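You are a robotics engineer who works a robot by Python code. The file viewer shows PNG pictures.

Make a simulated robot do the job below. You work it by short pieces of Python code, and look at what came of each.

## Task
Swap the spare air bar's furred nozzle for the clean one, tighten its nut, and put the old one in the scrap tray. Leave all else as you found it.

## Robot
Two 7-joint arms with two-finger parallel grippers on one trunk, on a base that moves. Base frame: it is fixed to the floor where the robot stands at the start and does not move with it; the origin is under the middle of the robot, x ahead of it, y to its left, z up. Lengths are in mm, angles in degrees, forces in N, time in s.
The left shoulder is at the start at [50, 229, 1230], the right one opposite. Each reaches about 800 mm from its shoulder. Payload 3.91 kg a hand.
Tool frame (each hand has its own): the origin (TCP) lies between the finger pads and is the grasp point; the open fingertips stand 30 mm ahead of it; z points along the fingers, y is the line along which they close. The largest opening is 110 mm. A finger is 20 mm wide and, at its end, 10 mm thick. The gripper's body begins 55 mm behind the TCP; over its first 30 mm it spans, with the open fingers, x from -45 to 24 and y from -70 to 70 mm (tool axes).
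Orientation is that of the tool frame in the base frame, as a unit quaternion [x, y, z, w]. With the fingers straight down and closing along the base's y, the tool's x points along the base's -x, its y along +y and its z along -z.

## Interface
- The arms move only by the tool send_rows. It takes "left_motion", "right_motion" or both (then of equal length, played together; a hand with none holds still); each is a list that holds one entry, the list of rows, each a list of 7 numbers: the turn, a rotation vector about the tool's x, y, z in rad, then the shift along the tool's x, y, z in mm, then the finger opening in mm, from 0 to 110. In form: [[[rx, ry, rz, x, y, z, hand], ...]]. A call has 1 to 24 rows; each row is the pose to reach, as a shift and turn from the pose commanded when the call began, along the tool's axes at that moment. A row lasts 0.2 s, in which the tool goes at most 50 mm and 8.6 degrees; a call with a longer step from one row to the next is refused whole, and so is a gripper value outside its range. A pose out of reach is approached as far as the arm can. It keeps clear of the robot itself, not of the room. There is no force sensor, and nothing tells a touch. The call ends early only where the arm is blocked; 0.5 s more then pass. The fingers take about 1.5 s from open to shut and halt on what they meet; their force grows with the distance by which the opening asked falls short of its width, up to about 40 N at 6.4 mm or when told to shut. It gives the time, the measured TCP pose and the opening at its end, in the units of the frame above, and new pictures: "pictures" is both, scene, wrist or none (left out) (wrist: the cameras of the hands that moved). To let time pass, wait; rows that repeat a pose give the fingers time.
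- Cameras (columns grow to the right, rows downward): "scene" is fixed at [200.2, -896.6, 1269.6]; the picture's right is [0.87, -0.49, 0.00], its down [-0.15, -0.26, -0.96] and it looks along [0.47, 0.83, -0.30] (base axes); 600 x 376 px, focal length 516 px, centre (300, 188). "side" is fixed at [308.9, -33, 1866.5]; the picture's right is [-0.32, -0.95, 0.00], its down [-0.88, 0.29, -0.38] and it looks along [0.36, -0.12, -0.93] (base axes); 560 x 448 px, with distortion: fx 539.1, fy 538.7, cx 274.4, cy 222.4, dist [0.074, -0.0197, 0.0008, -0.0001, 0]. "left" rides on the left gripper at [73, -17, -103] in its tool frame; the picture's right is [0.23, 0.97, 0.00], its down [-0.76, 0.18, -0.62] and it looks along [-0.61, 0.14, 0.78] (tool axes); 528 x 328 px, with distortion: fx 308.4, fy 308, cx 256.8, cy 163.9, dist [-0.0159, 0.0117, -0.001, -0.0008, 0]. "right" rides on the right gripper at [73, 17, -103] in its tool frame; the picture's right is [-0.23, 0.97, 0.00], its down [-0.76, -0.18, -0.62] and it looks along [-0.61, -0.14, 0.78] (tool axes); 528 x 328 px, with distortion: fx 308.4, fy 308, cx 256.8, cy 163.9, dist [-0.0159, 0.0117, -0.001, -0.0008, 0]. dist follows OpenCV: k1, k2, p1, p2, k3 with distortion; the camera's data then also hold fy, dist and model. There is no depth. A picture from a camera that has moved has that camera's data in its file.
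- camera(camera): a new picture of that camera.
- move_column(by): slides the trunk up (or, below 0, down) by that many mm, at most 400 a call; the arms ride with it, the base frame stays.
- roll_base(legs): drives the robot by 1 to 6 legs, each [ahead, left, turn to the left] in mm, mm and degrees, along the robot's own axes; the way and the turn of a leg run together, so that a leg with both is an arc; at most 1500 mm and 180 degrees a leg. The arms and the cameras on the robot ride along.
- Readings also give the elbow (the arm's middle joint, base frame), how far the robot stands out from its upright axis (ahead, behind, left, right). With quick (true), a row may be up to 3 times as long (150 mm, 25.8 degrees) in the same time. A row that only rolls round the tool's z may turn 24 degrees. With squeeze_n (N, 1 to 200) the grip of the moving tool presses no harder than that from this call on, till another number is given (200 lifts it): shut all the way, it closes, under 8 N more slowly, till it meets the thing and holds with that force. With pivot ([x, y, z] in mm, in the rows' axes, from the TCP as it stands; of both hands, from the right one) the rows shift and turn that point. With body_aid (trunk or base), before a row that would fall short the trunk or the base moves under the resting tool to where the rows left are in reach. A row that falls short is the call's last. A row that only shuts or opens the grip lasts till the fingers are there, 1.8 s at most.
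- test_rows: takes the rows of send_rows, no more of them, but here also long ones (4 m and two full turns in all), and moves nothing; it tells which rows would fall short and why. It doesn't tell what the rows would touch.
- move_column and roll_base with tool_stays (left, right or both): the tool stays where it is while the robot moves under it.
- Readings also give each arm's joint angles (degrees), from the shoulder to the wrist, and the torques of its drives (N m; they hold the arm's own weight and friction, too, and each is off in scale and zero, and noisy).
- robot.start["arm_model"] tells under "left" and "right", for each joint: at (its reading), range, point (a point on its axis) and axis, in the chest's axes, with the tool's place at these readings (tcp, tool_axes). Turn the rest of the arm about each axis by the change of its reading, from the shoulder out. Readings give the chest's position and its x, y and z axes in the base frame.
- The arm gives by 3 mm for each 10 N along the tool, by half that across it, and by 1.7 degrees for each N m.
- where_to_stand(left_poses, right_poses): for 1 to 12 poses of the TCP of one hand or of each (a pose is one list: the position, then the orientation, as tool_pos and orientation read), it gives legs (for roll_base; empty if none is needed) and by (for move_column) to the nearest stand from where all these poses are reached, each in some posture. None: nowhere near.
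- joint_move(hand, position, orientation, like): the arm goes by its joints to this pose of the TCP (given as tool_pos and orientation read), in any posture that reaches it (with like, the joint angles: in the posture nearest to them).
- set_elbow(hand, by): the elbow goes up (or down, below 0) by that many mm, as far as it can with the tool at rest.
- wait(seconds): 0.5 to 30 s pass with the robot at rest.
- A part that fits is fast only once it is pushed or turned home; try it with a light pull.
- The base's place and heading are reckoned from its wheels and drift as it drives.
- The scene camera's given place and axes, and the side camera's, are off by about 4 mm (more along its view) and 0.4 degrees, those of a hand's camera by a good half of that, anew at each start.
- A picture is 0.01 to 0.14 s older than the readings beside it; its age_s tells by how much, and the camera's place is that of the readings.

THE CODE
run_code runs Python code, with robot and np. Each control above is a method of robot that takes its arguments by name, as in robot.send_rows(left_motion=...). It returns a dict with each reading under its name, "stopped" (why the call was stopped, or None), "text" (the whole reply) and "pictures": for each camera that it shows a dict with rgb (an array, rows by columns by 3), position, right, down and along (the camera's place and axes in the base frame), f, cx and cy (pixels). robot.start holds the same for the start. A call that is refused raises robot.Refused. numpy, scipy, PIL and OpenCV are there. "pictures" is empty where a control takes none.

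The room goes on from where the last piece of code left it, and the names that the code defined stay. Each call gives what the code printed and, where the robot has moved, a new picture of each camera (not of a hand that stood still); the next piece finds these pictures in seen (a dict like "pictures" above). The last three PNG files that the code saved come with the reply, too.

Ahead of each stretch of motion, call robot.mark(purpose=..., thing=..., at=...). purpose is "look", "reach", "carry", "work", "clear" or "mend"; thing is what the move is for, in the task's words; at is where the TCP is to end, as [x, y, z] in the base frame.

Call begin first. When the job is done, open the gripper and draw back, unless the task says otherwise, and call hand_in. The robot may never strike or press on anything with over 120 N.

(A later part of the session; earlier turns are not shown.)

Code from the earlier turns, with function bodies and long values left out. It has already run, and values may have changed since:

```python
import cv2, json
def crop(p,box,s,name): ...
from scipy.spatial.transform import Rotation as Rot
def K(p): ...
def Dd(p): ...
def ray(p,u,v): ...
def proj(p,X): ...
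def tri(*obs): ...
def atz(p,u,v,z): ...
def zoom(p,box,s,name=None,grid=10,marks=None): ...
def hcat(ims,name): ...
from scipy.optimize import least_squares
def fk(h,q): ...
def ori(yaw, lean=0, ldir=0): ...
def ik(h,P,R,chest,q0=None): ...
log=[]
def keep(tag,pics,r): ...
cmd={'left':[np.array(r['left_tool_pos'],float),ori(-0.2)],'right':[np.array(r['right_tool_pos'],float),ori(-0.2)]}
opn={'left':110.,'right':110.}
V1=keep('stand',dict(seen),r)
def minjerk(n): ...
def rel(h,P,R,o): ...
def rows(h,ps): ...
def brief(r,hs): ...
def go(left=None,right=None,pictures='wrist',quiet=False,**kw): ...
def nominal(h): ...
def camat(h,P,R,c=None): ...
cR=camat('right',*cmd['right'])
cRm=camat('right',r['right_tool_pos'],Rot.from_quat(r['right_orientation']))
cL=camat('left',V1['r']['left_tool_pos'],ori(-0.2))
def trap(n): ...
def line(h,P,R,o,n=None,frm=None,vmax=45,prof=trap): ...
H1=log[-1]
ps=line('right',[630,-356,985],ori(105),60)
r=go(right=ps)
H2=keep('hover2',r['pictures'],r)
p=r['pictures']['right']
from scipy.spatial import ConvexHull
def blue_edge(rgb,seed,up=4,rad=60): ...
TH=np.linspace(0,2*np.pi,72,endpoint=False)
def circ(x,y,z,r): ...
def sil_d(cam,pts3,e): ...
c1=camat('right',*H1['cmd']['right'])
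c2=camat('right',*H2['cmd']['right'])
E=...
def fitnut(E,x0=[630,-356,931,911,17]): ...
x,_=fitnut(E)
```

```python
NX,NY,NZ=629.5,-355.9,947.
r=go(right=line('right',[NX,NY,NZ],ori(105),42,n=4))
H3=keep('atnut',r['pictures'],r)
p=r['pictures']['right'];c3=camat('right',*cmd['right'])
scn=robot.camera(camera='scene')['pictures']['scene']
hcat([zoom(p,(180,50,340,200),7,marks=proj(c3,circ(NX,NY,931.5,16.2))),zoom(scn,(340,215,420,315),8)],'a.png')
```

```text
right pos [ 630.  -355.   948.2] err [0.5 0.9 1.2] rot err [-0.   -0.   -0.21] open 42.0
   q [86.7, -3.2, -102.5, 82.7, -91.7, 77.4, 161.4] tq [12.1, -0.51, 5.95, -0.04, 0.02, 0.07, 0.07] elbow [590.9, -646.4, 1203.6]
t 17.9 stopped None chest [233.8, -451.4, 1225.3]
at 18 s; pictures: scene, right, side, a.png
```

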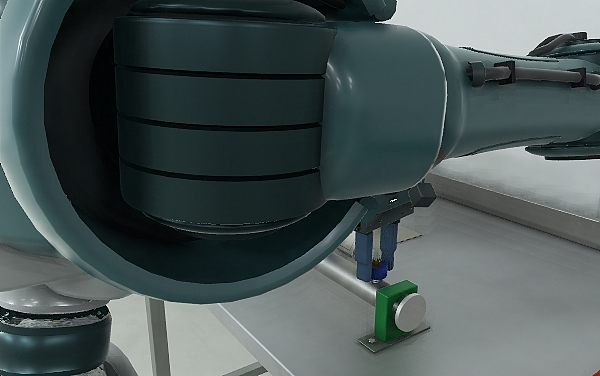

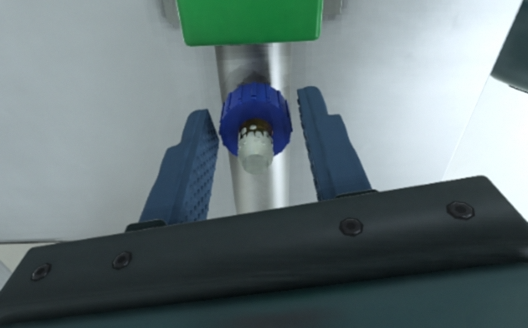

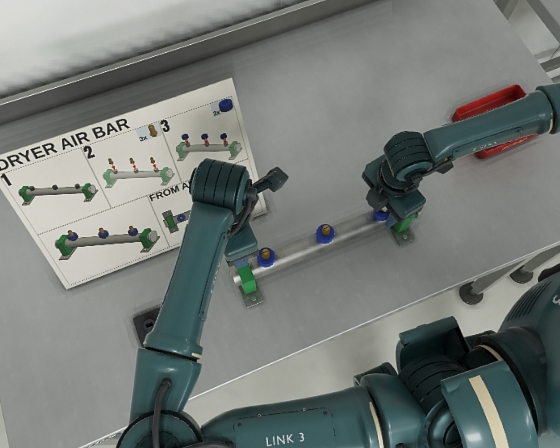

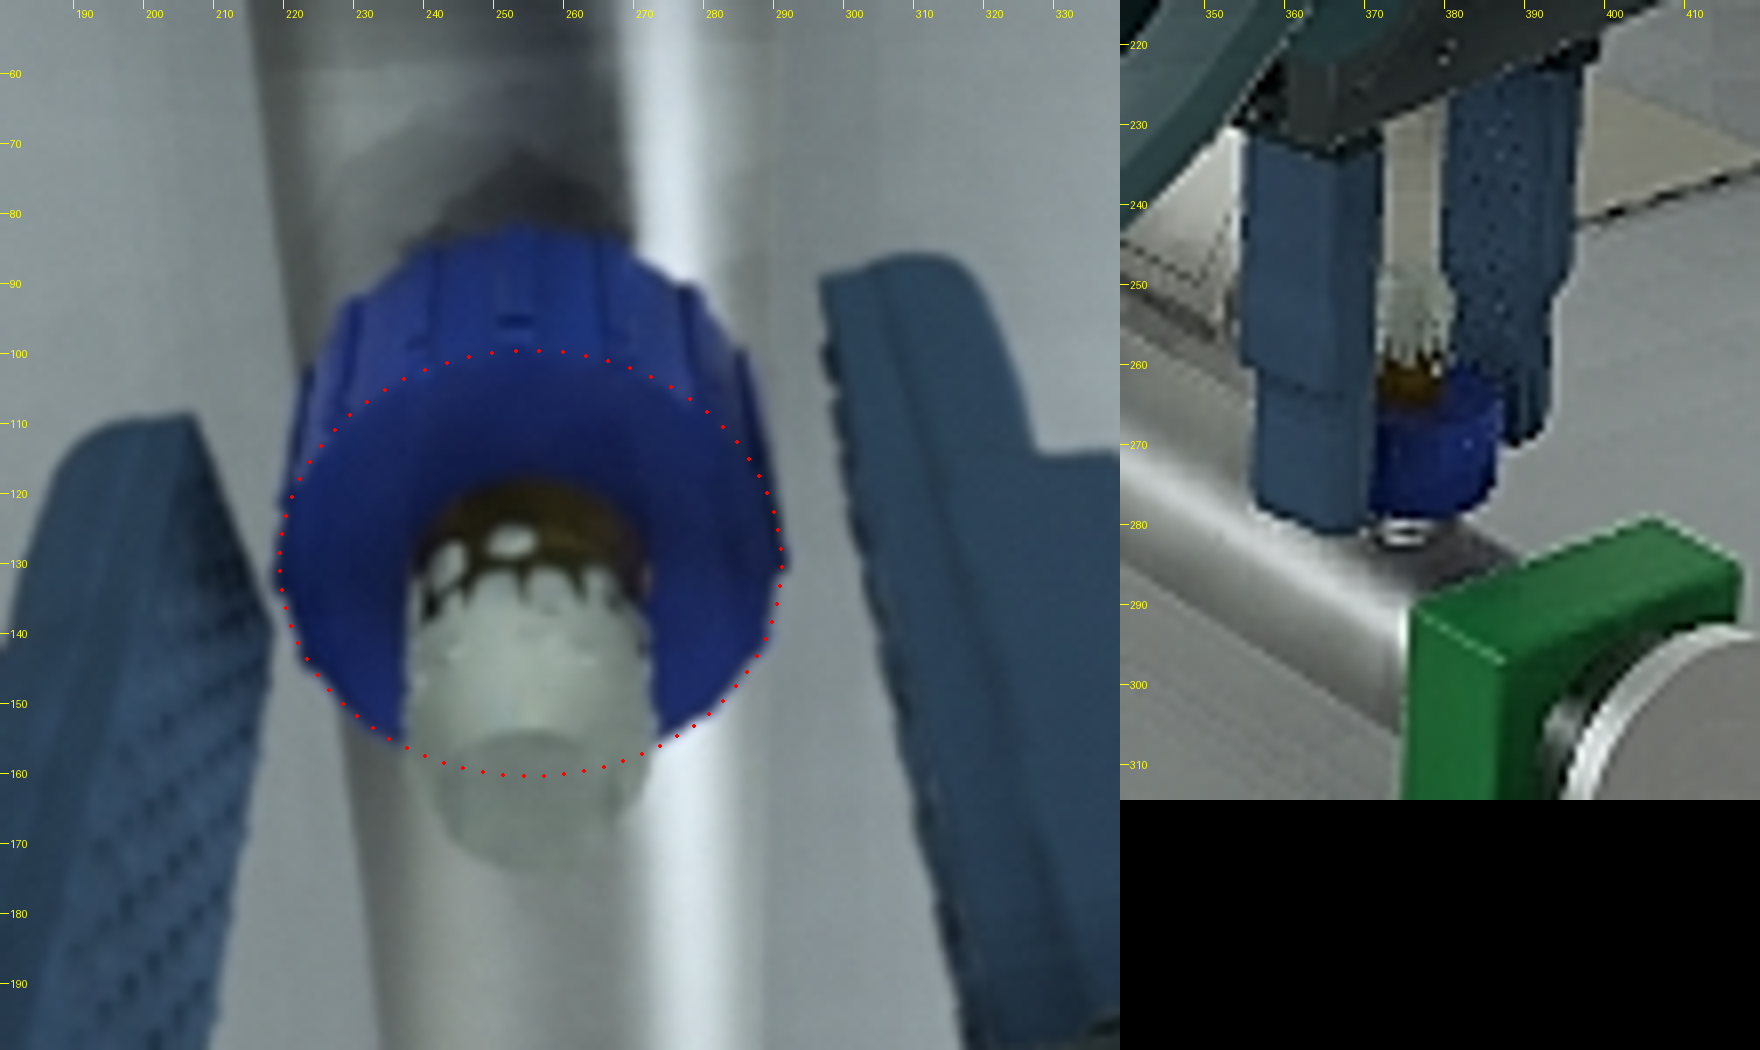

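```python
robot.mark(purpose="work",thing="unscrew the nut",at=[NX,NY,NZ+2])
r=go(right=[(cmd['right'][0],cmd['right'][1],0)])
G0=keep('grip0',r['pictures'],r)
yaw=105.
ps=[(np.array([NX,NY,NZ+0.6*a/90]),ori(yaw+a),0) for a in (3,8,15,23,31.4,39.8,48.2,56.6,65,73.4,81.8,90)]
r=go(right=ps);yaw+=90
G1=keep('turn90',r['pictures'],r)
hcat([zoom(G0['pics']['right'],(200,65,315,190),7),zoom(G1['pics']['right'],(200,65,315,190),7)],'a.png')
```

```text
right pos [ 630.  -355.   948.2] err [0.5 0.9 1.2] rot err [-0.   -0.   -0.21] open 32.5
   q [86.7, -3.2, -102.5, 82.7, -91.7, 77.4, 161.4] tq [12.47, -0.48, 6.02, 0.23, 0.15, 0.11, 0.01] elbow [590.9, -646.4, 1203.6]
t 18.9 stopped None chest [233.9, -451.3, 1225.3]
right pos [ 629.6 -356.8  948. ] err [ 0.1 -0.9  0.4] rot err [ 0.11  0.01 -0.07] open 32.0
   q [87.0, -3.1, -102.8, 83.0, -91.3, 77.1, 71.3] tq [12.76, 1.13, 5.76, -0.61, -0.23, 0.13, -0.04] elbow [589.4, -645.9, 1205.0]
t 21.7 stopped None chest [233.6, -451.2, 1225.3]
at 22 s; pictures: scene, right, side, a.png
```

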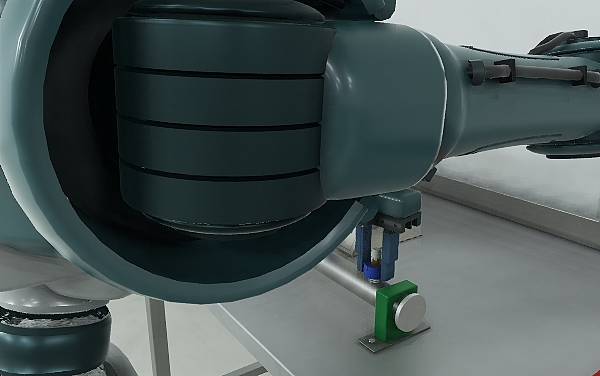

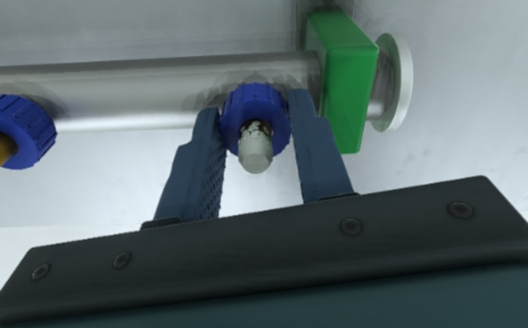

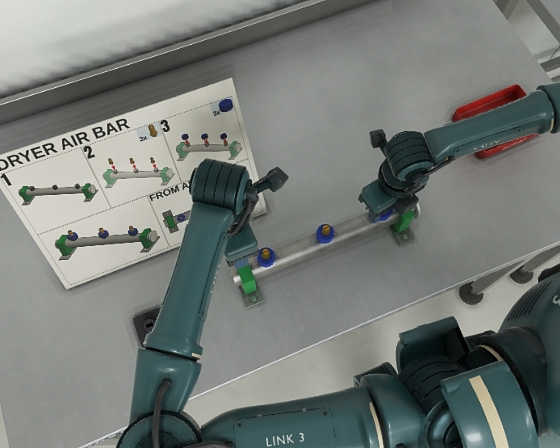

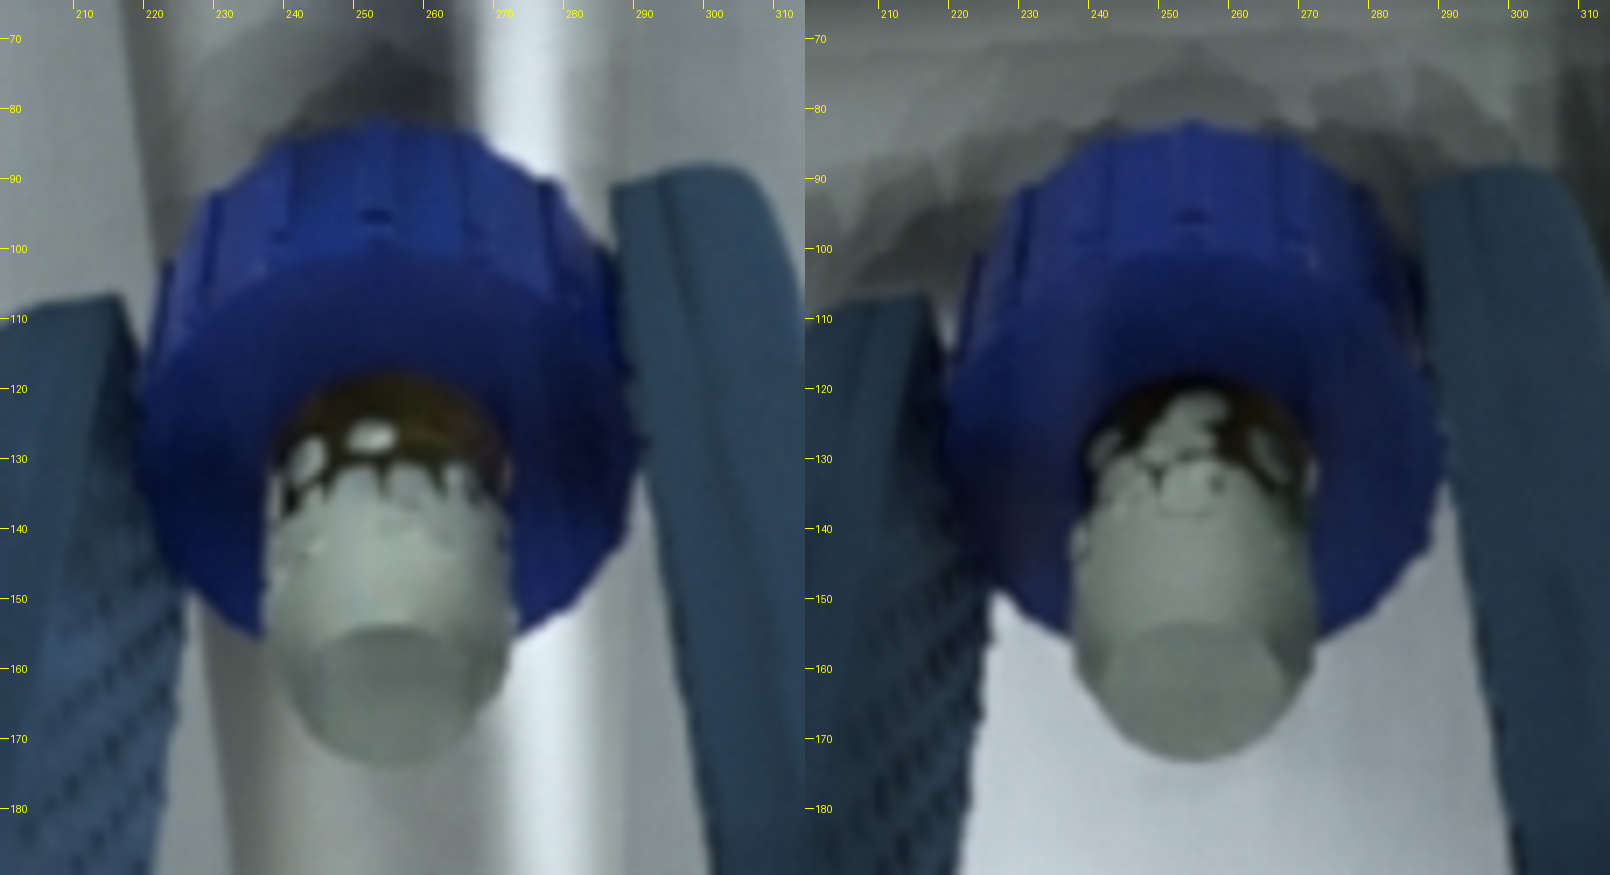

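```python
def rollrows(deg,dz,o,step=20,dxy=(0,0)):
    # deg: anticlockwise seen from above; dz: upward
    n=int(np.ceil(abs(deg)/step))+1
    d=cmd['right'][1].inv().apply([dxy[0],dxy[1],dz])
    return [[0,0,-np.radians(deg*k),d[0]*k,d[1]*k,d[2]*k,float(o)] for k in trap(n)]
def roll(deg,dz,o,step=20,pre=[],post=[],dxy=(0,0),quiet=False):
    global yaw
    rw=rollrows(deg,dz,o,step,dxy)
    rw=[[0,0,0,0,0,0,float(x)] for x in pre]+rw+[rw[-1][:6]+[float(x)] for x in post]
    try: r=robot.send_rows(right_motion=[rw],pictures='wrist')
    except robot.Refused as e:
        print('refused',e); r=robot.send_rows(right_motion=[rw],pictures='wrist',quick=True)
    yaw+=deg;cmd['right']=[cmd['right'][0]+[dxy[0],dxy[1],dz],ori(yaw)];opn['right']=rw[-1][6]
    if r['stopped']: print('STOPPED',r['text'])
    if not quiet: brief(r,['right'])
    return r
print(robot.test_rows(right_motion=[rollrows(230,3,0)])['text'])
r=roll(230,3,0)
G2=keep('turn320',r['pictures'],r)
scn=robot.camera(camera='scene')['pictures']['scene']
hcat([zoom(G1['pics']['right'],(200,65,315,190),6),zoom(G2['pics']['right'],(200,65,315,190),6),zoom(scn,(350,235,405,300),9)],'a.png')
```

```text
every row is in reach
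right pos [ 630.4 -354.9  950.1] err [ 0.9  1.  -0.5] rot err [ 0.03 -0.25  0.25] open 32.0
   q [87.6, -3.3, -103.1, 83.1, -91.2, 76.8, -158.6] tq [12.28, -0.4, 5.91, 0.95, 0.62, 0.44, -0.05] elbow [588.2, -643.9, 1208.8]
t 24.6 stopped None chest [234.3, -451.1, 1225.4]
at 25 s; pictures: scene, right, side, a.png
```

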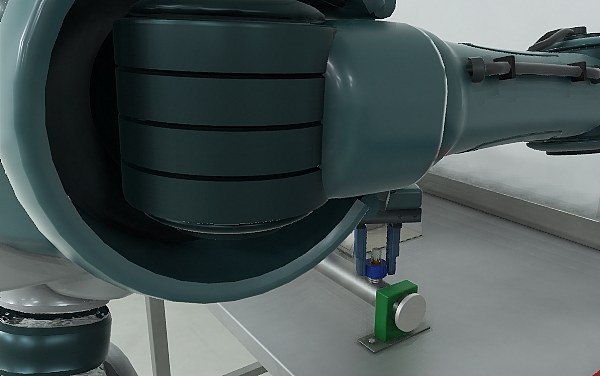

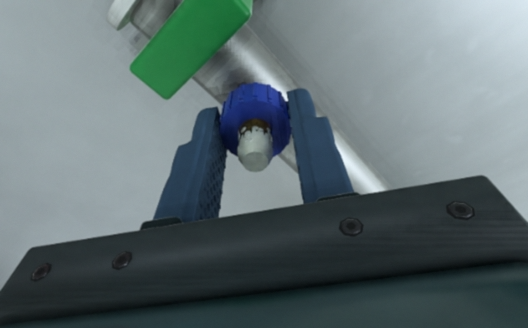

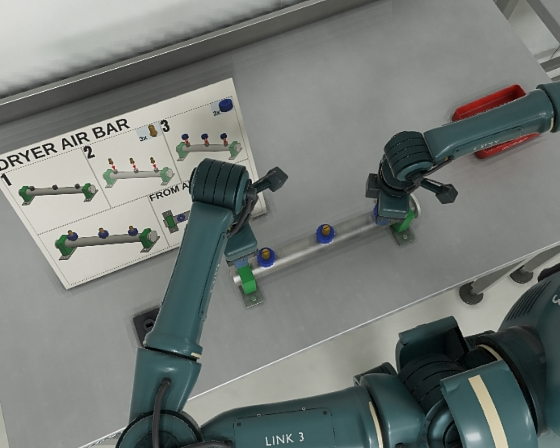

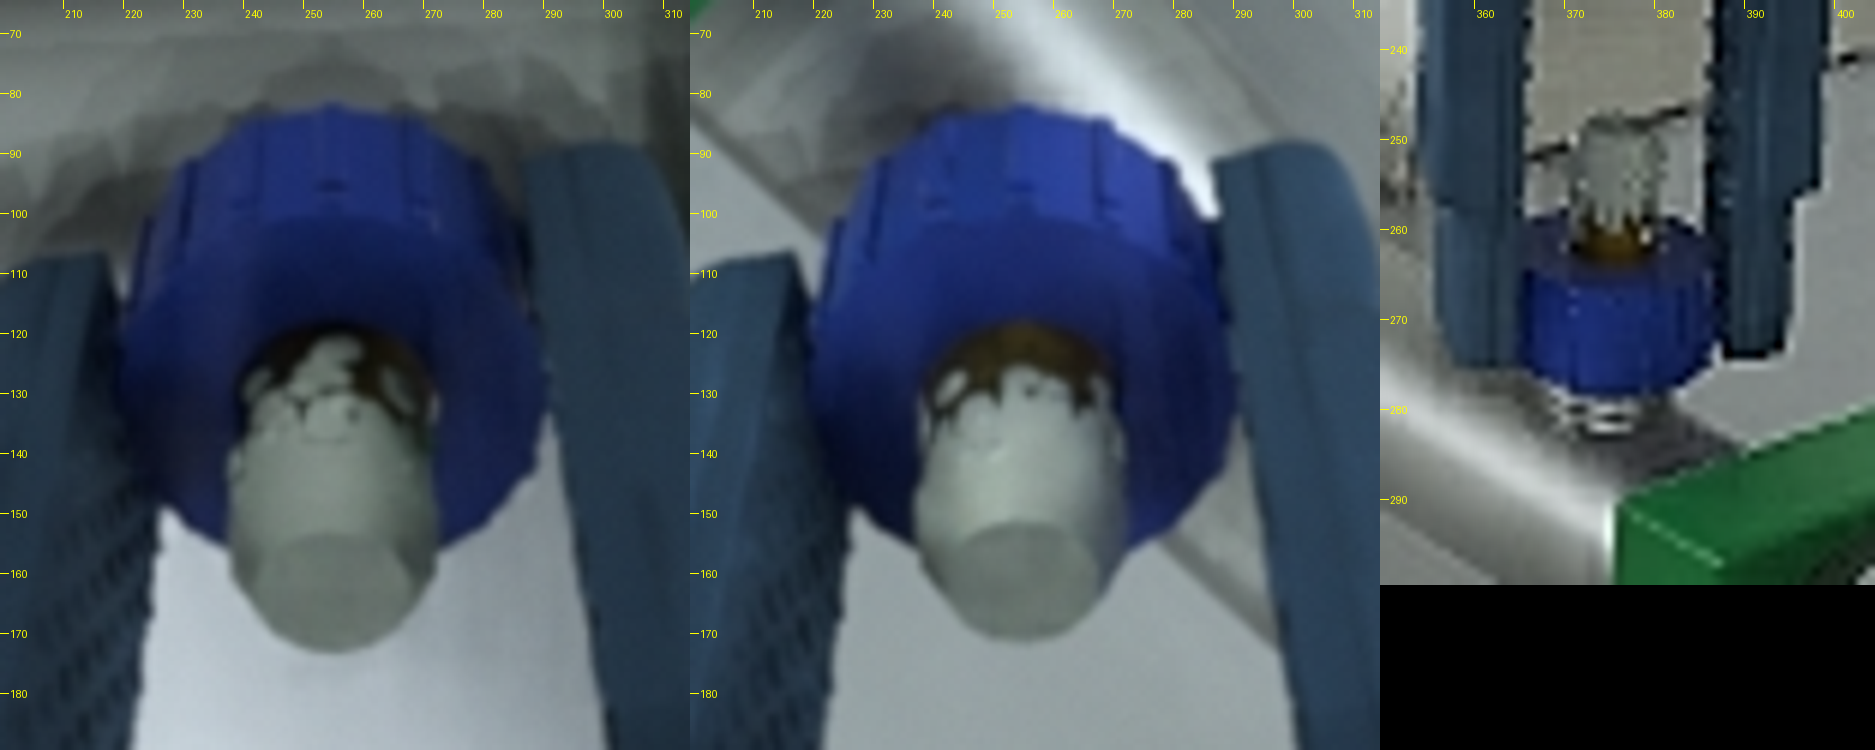

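```python
r=roll(-320,-1.9,41,step=22,pre=[41],post=[0])
G3=keep('regrip1',r['pictures'],r)
r=roll(320,4.0,0)
G4=keep('turn640',r['pictures'],r)
scn=robot.camera(camera='scene')['pictures']['scene']
hcat([zoom(G3['pics']['right'],(200,65,315,190),6),zoom(G4['pics']['right'],(200,65,315,190),6),zoom(scn,(350,235,405,300),9)],'a.png')
```

```text
right pos [ 630.2 -355.2  949.7] err [0.7 0.7 1. ] rot err [ 0.09 -0.07  0.11] open 32.9
   q [88.3, -3.1, -103.1, 83.3, -90.2, 76.8, 161.3] tq [12.51, -0.39, 5.68, -0.19, 0.05, 0.09, 0.02] elbow [592.0, -646.0, 1205.3]
t 29.5 stopped None chest [233.1, -452.5, 1221.7]
right pos [ 630.9 -355.9  951.5] err [ 1.4  0.  -1.2] rot err [ 0.09 -0.35  0.35] open 32.9
   q [88.1, -3.0, -102.4, 83.6, -90.9, 77.4, -158.5] tq [12.94, -0.89, 7.1, 0.86, 0.86, 0.45, -0.06] elbow [590.9, -645.9, 1206.2]
t 33.5 stopped None chest [235.0, -452.0, 1220.6]
at 33 s; pictures: scene, side, a.png
```

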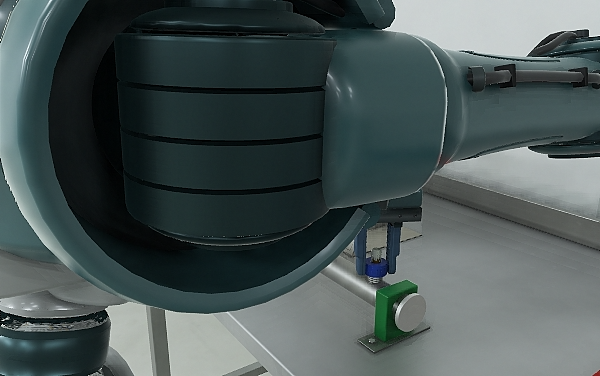

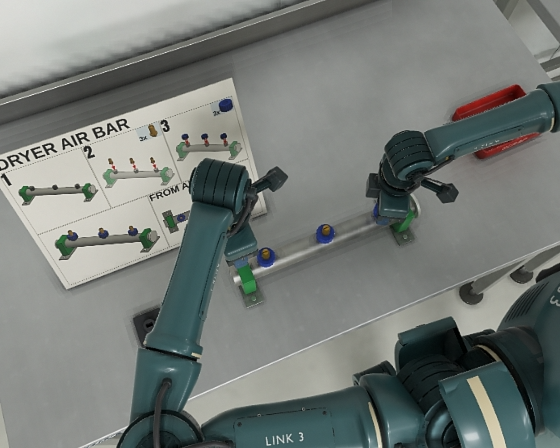

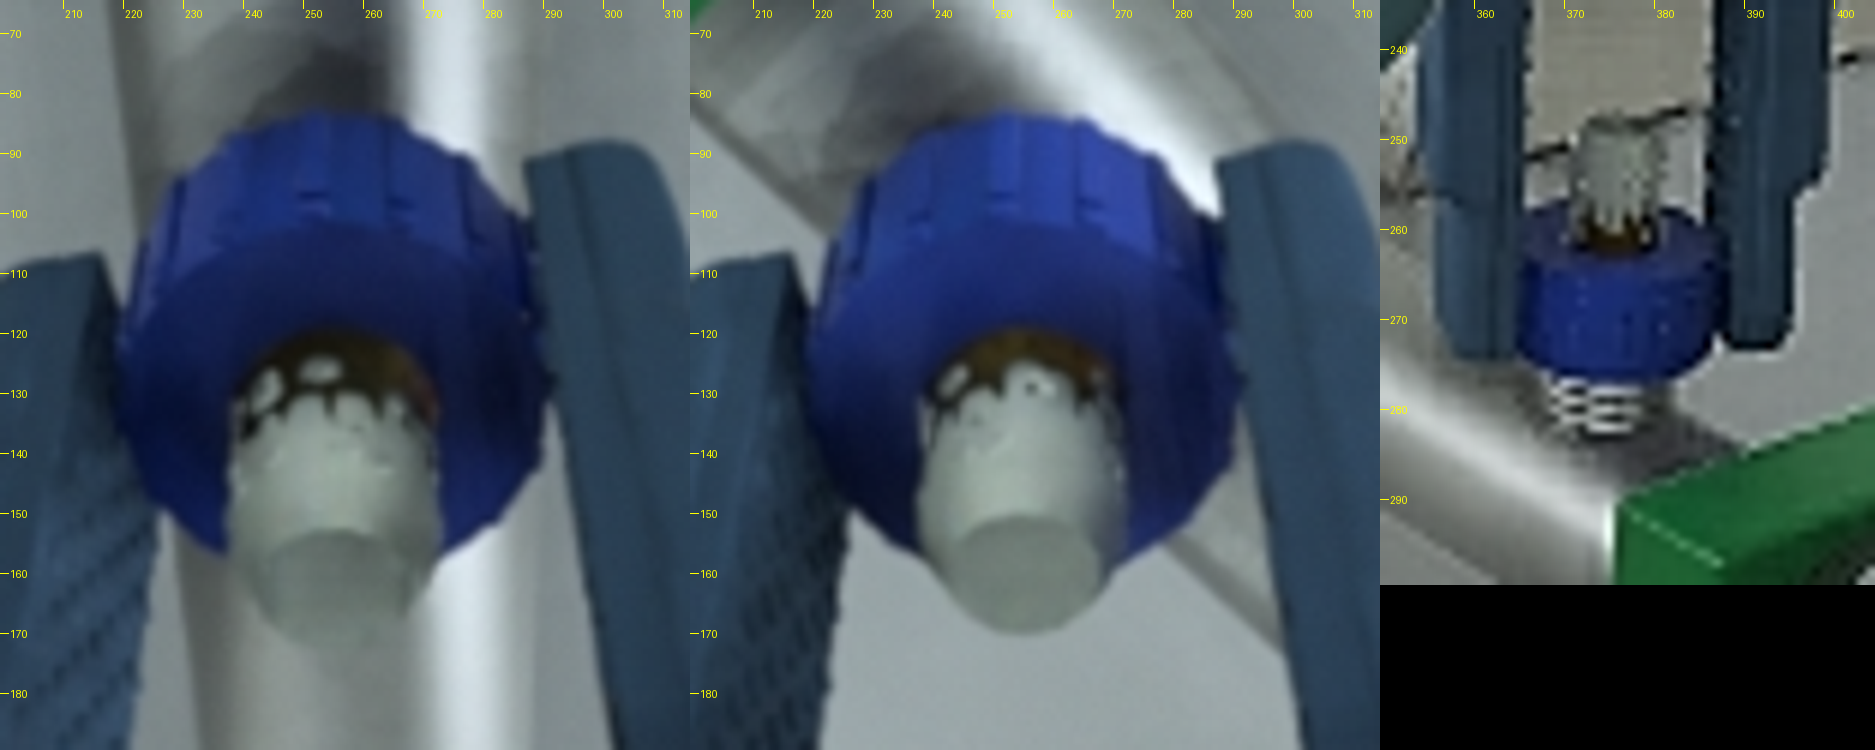

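```python
r=roll(-320,-2.3,41,step=22,pre=[41],post=[0])
G5=keep('regrip2',r['pictures'],r)
r=roll(320,4.2,0)
G6=keep('turn960',r['pictures'],r)
scn=robot.camera(camera='scene')['pictures']['scene']
hcat([zoom(G5['pics']['right'],(200,65,315,190),6),zoom(G6['pics']['right'],(200,65,315,190),6),zoom(scn,(350,235,405,300),9)],'a.png')
```

```text
right pos [ 630.8 -356.4  951.3] err [ 1.3 -0.5  0.9] rot err [ 0.13 -0.39 -0.37] open 33.4
   q [89.7, -3.0, -103.3, 83.9, -89.3, 76.6, 162.2] tq [11.32, -1.12, 5.87, 0.42, 0.82, 0.56, -0.05] elbow [593.0, -648.1, 1208.5]
t 38.0 stopped None chest [234.2, -453.2, 1214.9]
right pos [ 630.1 -355.8  951.7] err [ 0.6  0.1 -2.9] rot err [-0.25 -0.03  0.35] open 33.4
   q [88.4, -2.9, -101.6, 83.8, -90.5, 78.5, -158.6] tq [14.67, -1.59, 9.13, 0.1, 0.51, -0.08, -0.07] elbow [591.9, -649.4, 1200.3]
t 41.9 stopped None chest [234.6, -453.4, 1214.9]
at 42 s; pictures: scene, side, a.png
```

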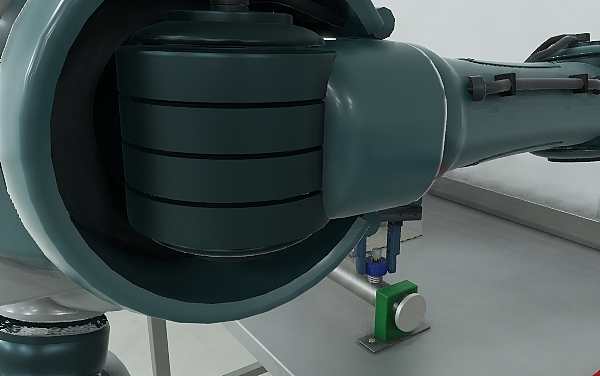

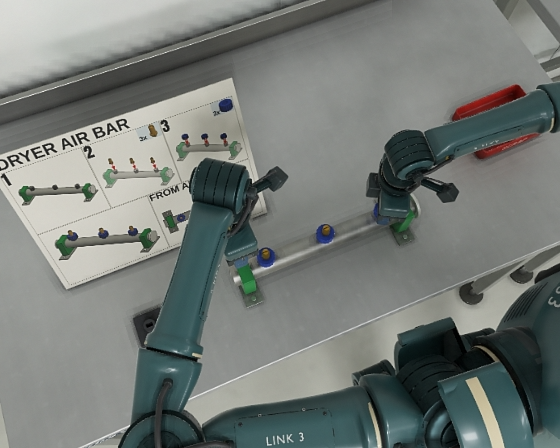

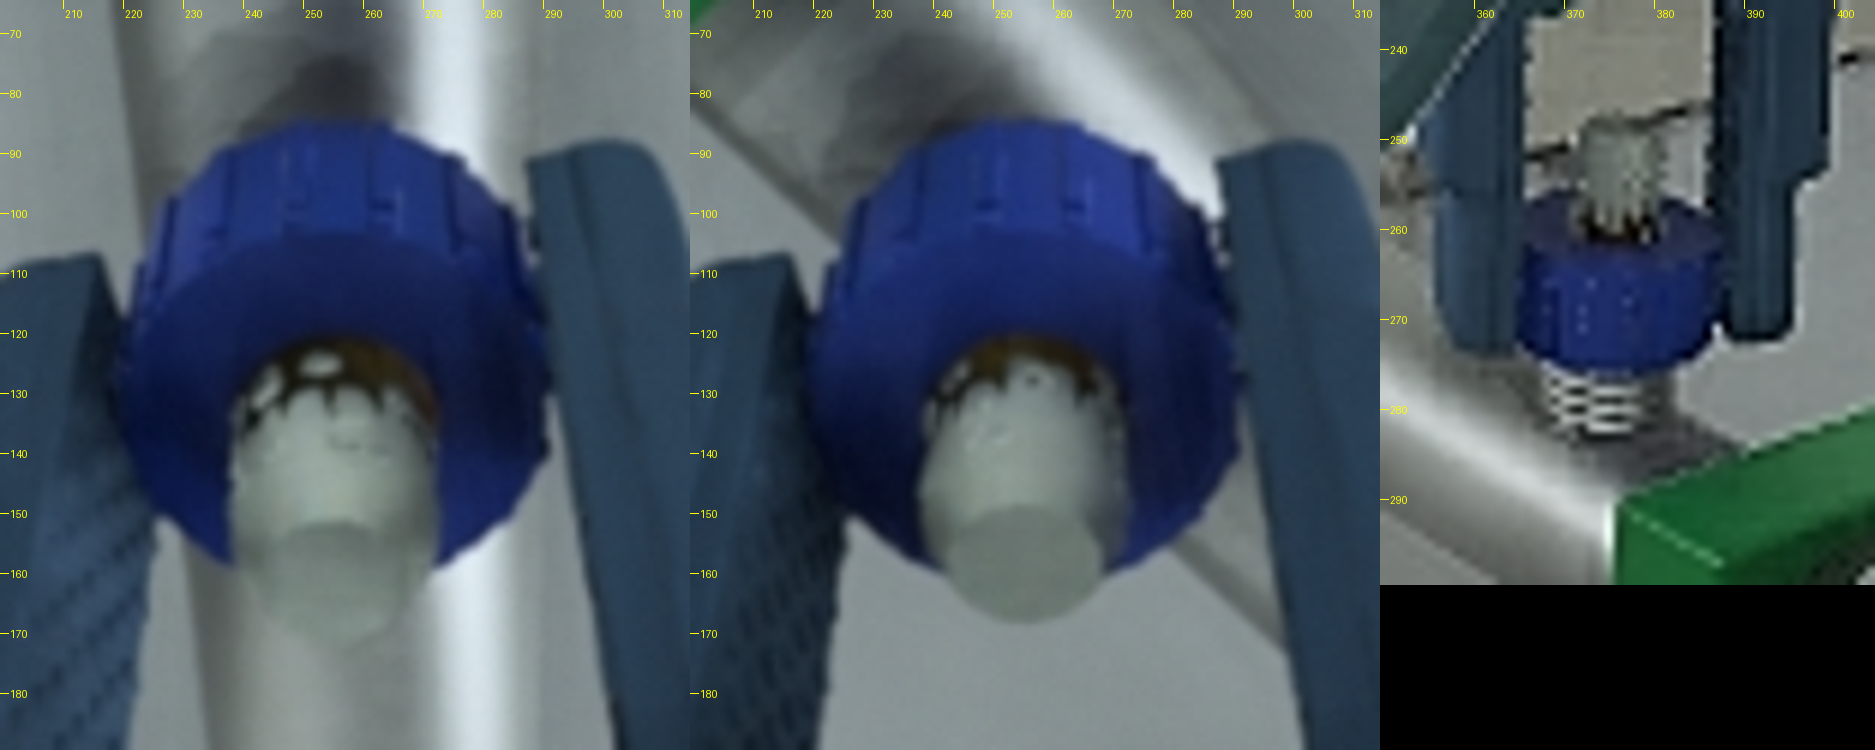

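```python
r=roll(-320,-2.0,41,step=22,pre=[41],post=[0])
G7=keep('regrip3',r['pictures'],r)
r=roll(320,4.0,0)
G8=keep('turn1280',r['pictures'],r)
scn=robot.camera(camera='scene')['pictures']['scene']
hcat([zoom(G7['pics']['right'],(200,65,315,190),6),zoom(G8['pics']['right'],(200,65,315,190),6),zoom(scn,(350,235,405,300),9)],'a.png')
print(cmd['right'][0],r['left_tool_pos'])
```

```text
right pos [ 630.1 -355.8  951.8] err [ 0.6  0.1 -0.8] rot err [ 0.09 -0.07 -0.05] open 32.2
   q [90.5, -3.2, -103.3, 83.9, -88.3, 76.6, 161.7] tq [12.06, 1.0, 5.77, -0.71, 0.2, 0.43, -0.11] elbow [595.5, -646.9, 1211.8]
t 46.4 stopped None chest [234.4, -451.3, 1213.3]
right pos [ 630.2 -355.3  956.3] err [ 0.7  0.6 -0.3] rot err [ 0.22 -0.13  0.09] open 32.2
   q [88.7, -2.7, -101.0, 84.1, -90.4, 78.9, -158.4] tq [11.88, -0.45, 5.94, 1.17, 0.74, 0.15, -0.04] elbow [592.9, -651.5, 1207.0]
t 50.2 stopped None chest [233.3, -451.7, 1216.1]
[ 629.5 -355.9  956.6] [601.0, -61.2, 1087.9]
at 50 s; pictures: scene, right, side, a.png
```

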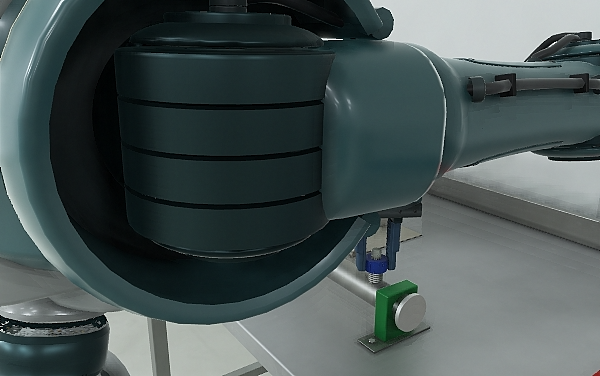

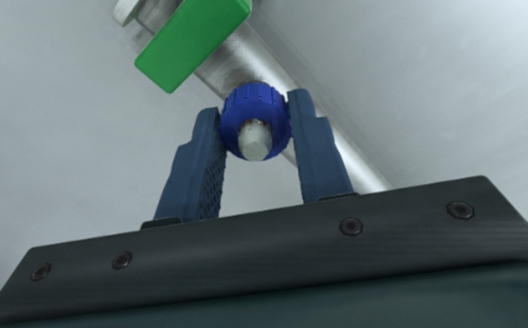

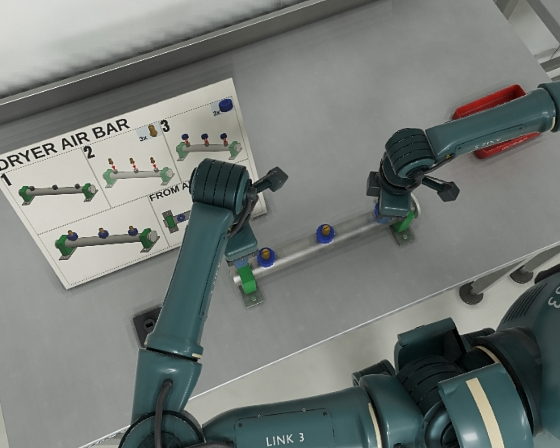

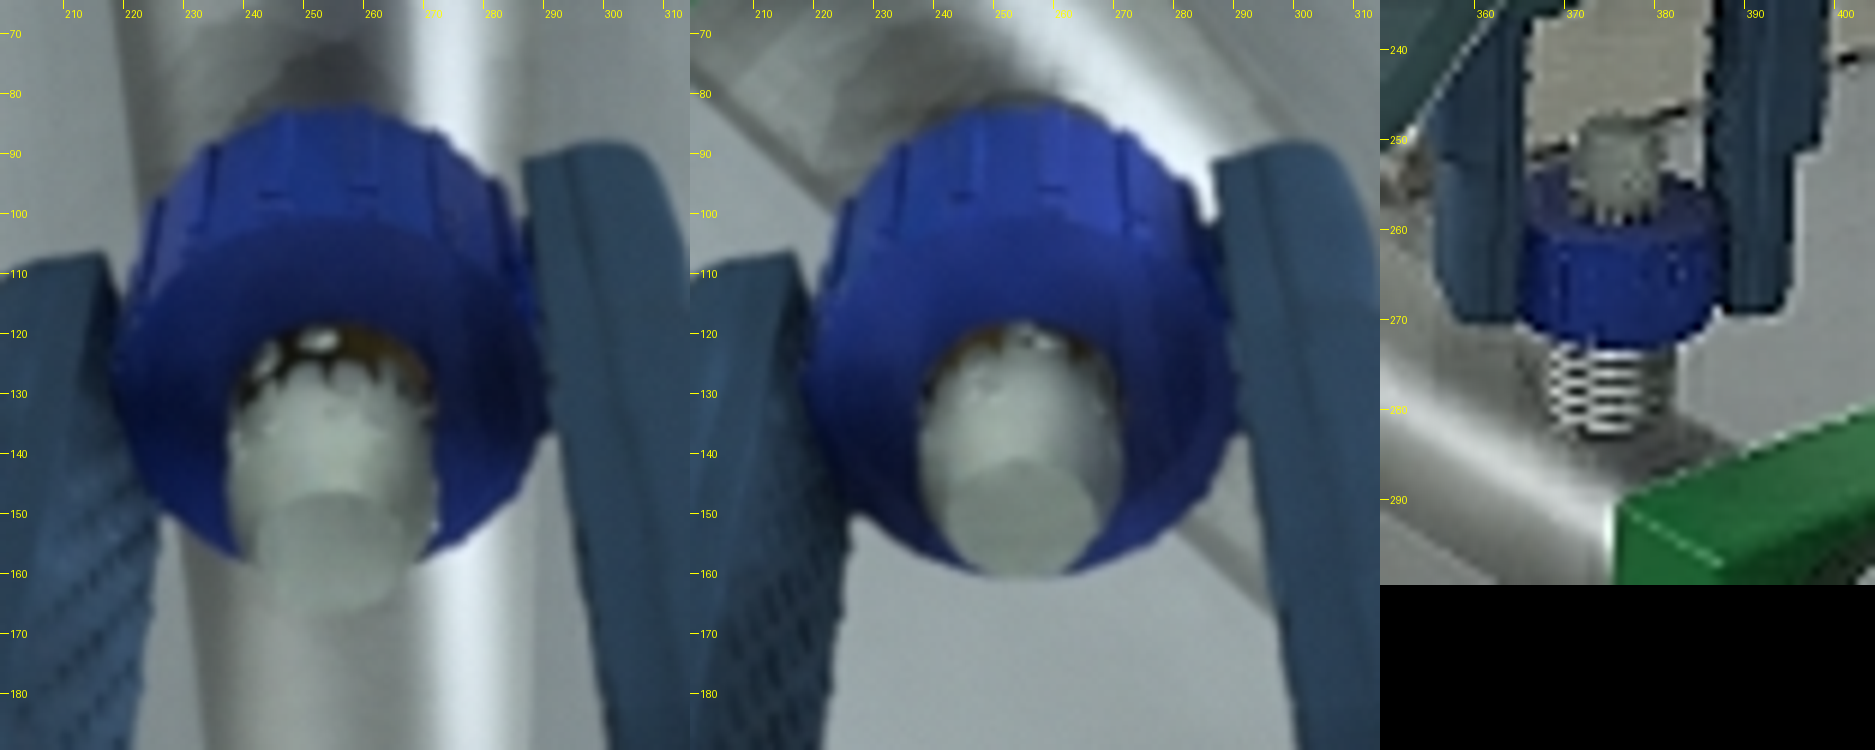

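```python
robot.mark(purpose="carry",thing="nut, off the nozzle",at=[NX,NY,1005])
r=go(right=line('right',[NX,NY,963],cmd['right'][1],0,n=2))
G9=keep('lift1',r['pictures'],r)
if r['right_tool_pos'][2]>961 and r['right_joint torques'][2]<8:
    r=go(right=line('right',[NX,NY,1005],cmd['right'][1],0,n=5))
    G10=keep('lift2',r['pictures'],r)
scn=robot.camera(camera='scene')['pictures']['scene']
hcat([zoom(G9['pics']['right'],(200,65,315,190),6),zoom(r['pictures']['right'],(200,45,315,170),6),zoom(scn,(350,215,405,300),9)],'a.png')
```

```text
right pos [ 628.4 -355.3  962.4] err [-1.1  0.6 -0.6] rot err [ 0.1   0.06 -0.  ] open 33.0
   q [89.2, -2.5, -100.4, 84.4, -89.7, 79.5, -158.3] tq [13.11, -0.05, 6.63, -0.13, 0.1, 0.17, 0.08] elbow [591.2, -647.5, 1207.6]
t 51.1 stopped None chest [233.0, -451.7, 1216.1]
right pos [ 630.4 -357.  1005.2] err [ 0.9 -1.1  0.2] rot err [ 0.16 -0.04 -0.07] open 32.1
   q [93.0, -1.9, -97.0, 85.5, -86.5, 83.1, -158.1] tq [12.34, 0.34, 6.08, -0.98, 0.12, 0.17, -0.03] elbow [592.8, -653.7, 1228.7]
t 52.4 stopped None chest [233.0, -451.7, 1216.1]
at 52 s; pictures: scene, right, side, a.png
```

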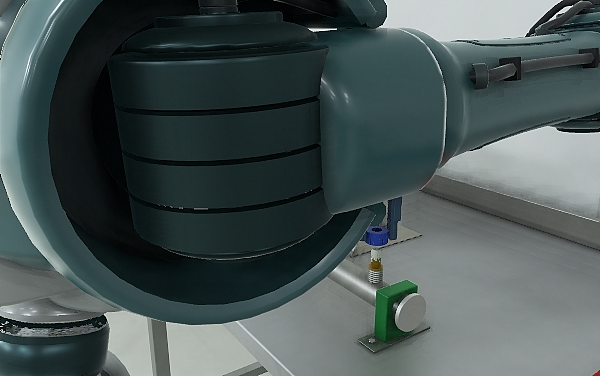

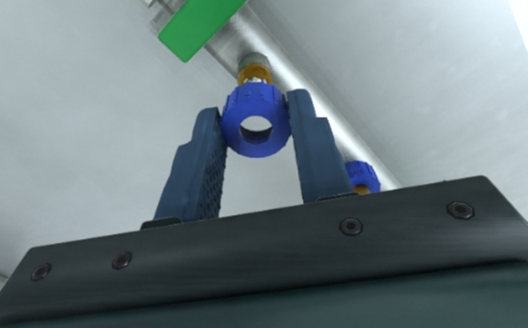

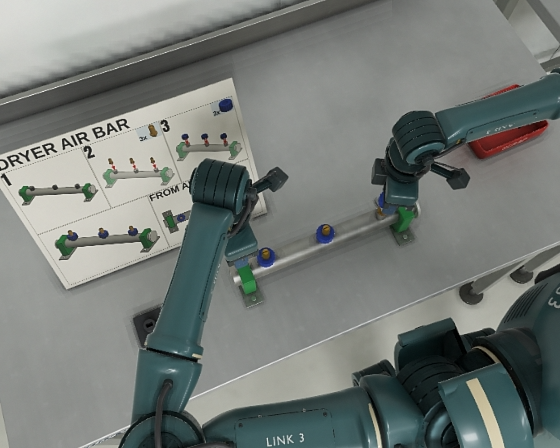

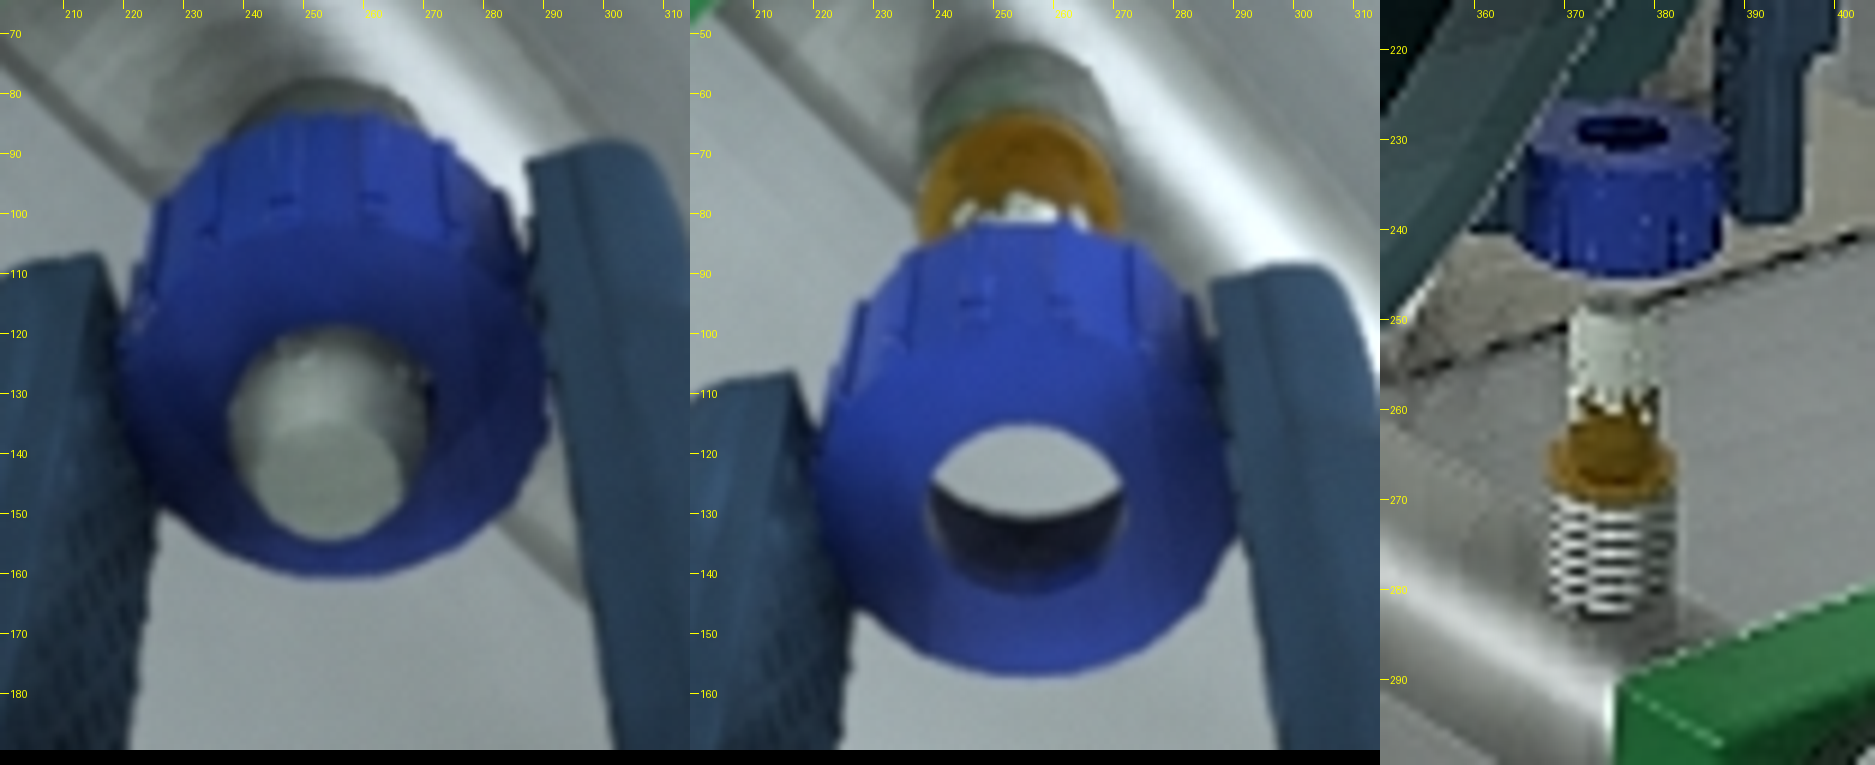

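```python
from scipy.interpolate import CubicSpline, PchipInterpolator
from scipy.spatial.transform import Slerp
def curve(h,way,n,prof=None):
    # smooth path through waypoints (P,R,o), even speed with eased ends
    W=[(cmd[h][0],cmd[h][1],opn[h])]+way
    Ps=np.array([w[0] for w in W],float)
    seg=[max(np.linalg.norm(Ps[i+1]-Ps[i])/45,np.degrees((W[i][1].inv()*W[i+1][1]).magnitude())/8)+0.3 for i in range(len(W)-1)]
    t=np.r_[0,np.cumsum(seg)];t/=t[-1]
    f=PchipInterpolator(t,Ps);sl=Slerp(t,Rot.concatenate([w[1] for w in W]))
    return [(f(k),sl(min(k,1.0)),float(np.interp(k,t,[w[2] for w in W]))) for k in (prof or trap)(n)]
def steps(h,ps):
    a=[(cmd[h][0],cmd[h][1])]+[p[:2] for p in ps]
    return max(np.linalg.norm(a[i+1][0]-a[i][0]) for i in range(len(ps))).round(1),max(np.degrees((a[i][1].inv()*a[i+1][1]).magnitude()) for i in range(len(ps))).round(1)
pr=curve('right',[([622,-420,1045],ori(57),0),([530,-730,1085],ori(5),0)],13)
plf=[(cmd['left'][0],cmd['left'][1],50)]*2+curve('left',[([620,-240,1075],ori(95),44),([629,-340,1030],ori(94.5),38)],11)
print(steps('right',pr),steps('left',plf))
t=robot.test_rows(left_motion=rows('left',plf),right_motion=rows('right',pr))['text'];print(t)
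if 'every row' in t:
    robot.mark(purpose="reach",thing="furred nozzle (the nut goes aside in the other hand)",at=[629.5,-356,960])
    r=go(left=plf,right=pr)
    L1=keep('Lhover',r['pictures'],r)
    c=camat('left',*cmd['left'])
    zoom(r['pictures']['left'],(190,30,330,150),9,'a.png',marks=proj(c,[[NX,NY,955],[NX,NY,927]]))
```

```text
(np.float64(39.4), np.float64(5.5)) (np.float64(31.1), np.float64(0.1))
every row is in reach
left pos [ 630.2 -342.5 1029.2] err [ 1.2 -2.5 -0.8] rot err [-0.17  0.16  0.12] open 38.7
   q [114.2, 32.5, -117.2, 114.1, -76.0, 69.9, -10.9] tq [11.86, 0.6, 5.36, -1.41, -0.18, -0.06, -0.12] elbow [535.5, -75.4, 1318.0]
right pos [ 528.5 -730.8 1084.5] err [-1.5 -0.8 -0.5] rot err [-0.23 -0.01 -0.07] open 32.1
   q [106.8, 77.6, -93.6, 137.8, -78.2, 96.1, -124.4] tq [5.99, -2.52, 4.56, -1.17, 0.0, 0.21, 0.03] elbow [361.8, -983.3, 1239.3]
t 55.5 stopped None chest [233.1, -451.6, 1216.6]
at 55 s; pictures: scene, right, left, side, a.png
```

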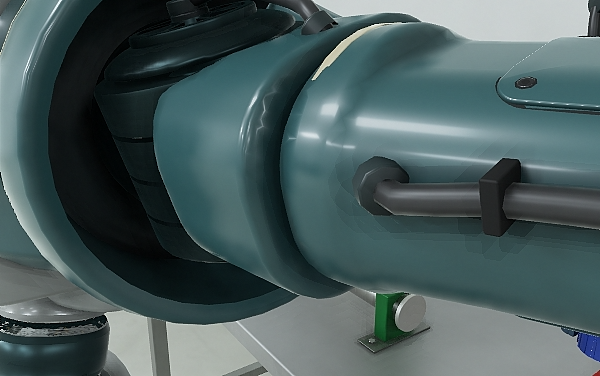

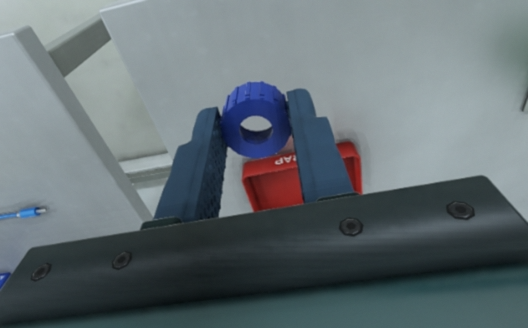

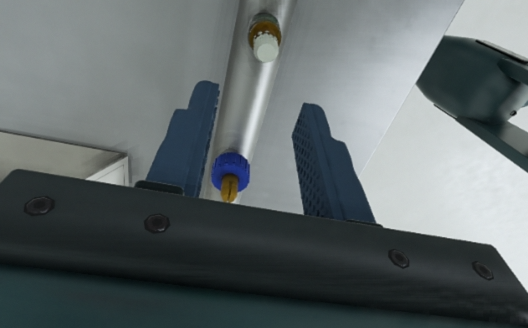

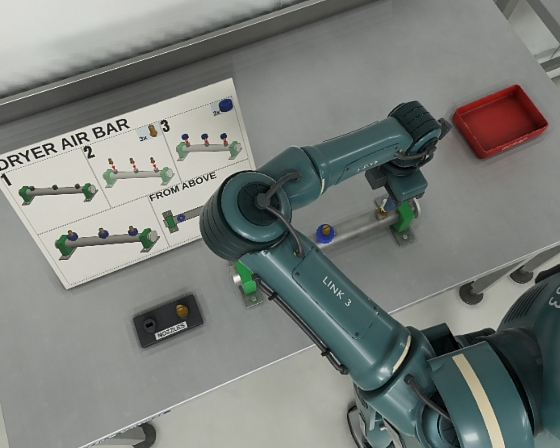

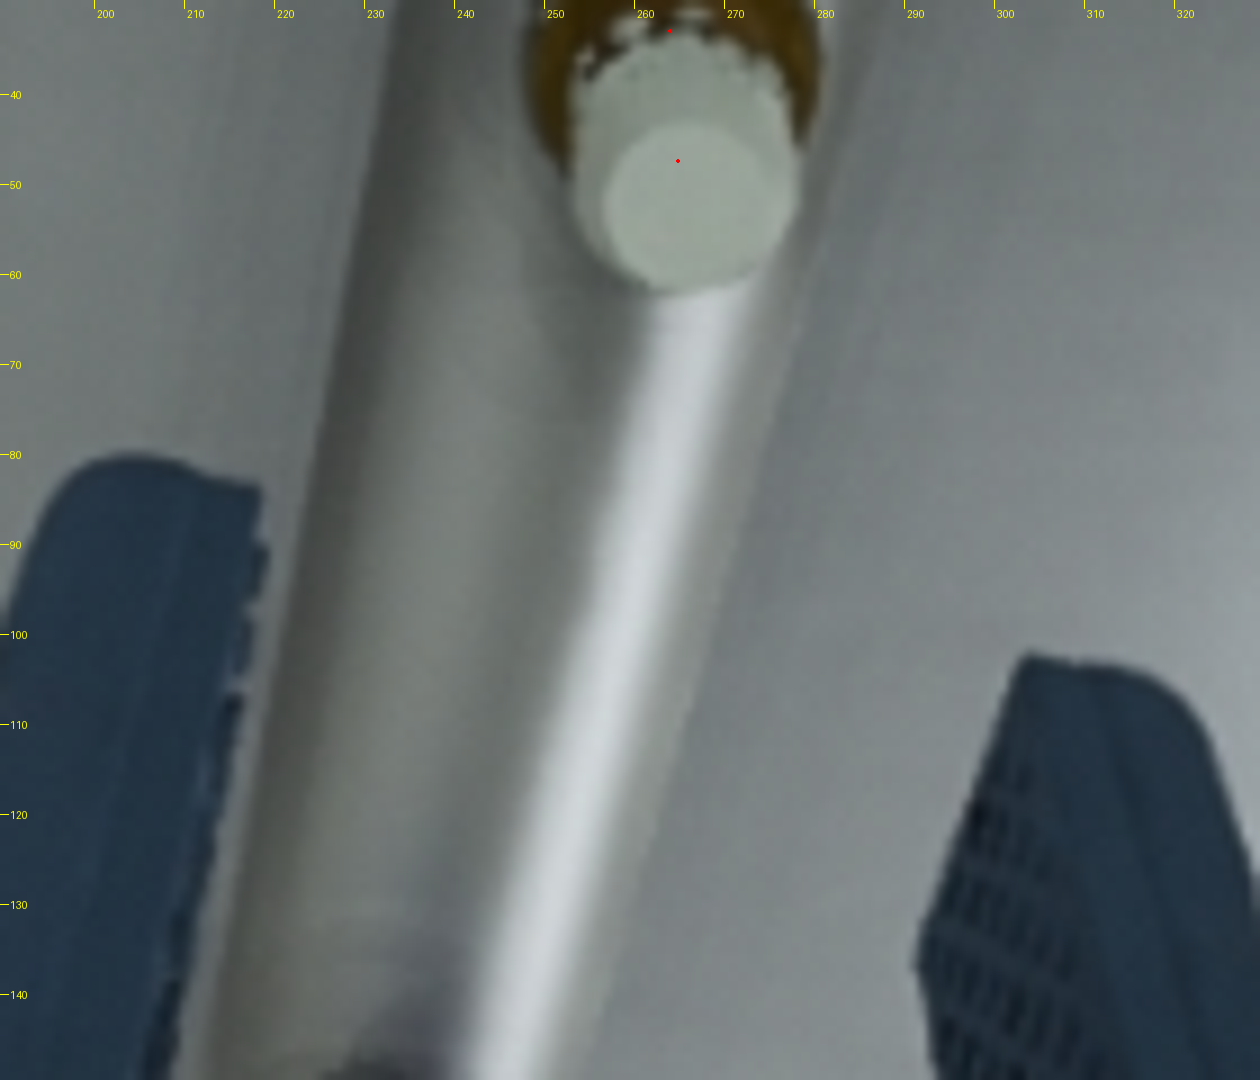

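```python
off=np.array([1.1,-1.4,-1.6])
cmd['left'][0]=cmd['left'][0]+off
for d in log:
    d['cmd']['left']=(d['cmd']['left'][0]+off,d['cmd']['left'][1])
c=camat('left',*cmd['left'])
print(atz(c,265.7,52,955))
r=go(left=line('left',[629.3,-355.3,982],ori(94.5),34,n=4))
L2=keep('Lnear',r['pictures'],r)
c2l=camat('left',*cmd['left'])
hcat([zoom(L1['pics']['left'],(235,0,295,70),11),zoom(r['pictures']['left'],(215,55,305,145),10,marks=proj(c2l,[[NX,NY,955],[NX,NY,927]]))],'a.png')
```

```text
[ 629.5 -355.5  955. ]
left pos [ 631.3 -354.9  981.7] err [ 2.   0.4 -0.3] rot err [-0.09  0.24  0.12] open 34.3
   q [108.2, 28.6, -119.6, 112.4, -81.8, 65.3, -7.4] tq [12.7, 1.13, 5.39, -1.12, -0.16, -0.03, -0.13] elbow [555.1, -89.0, 1294.2]
t 56.9 stopped None chest [232.9, -451.7, 1216.6]
at 57 s; pictures: scene, left, side, a.png
```

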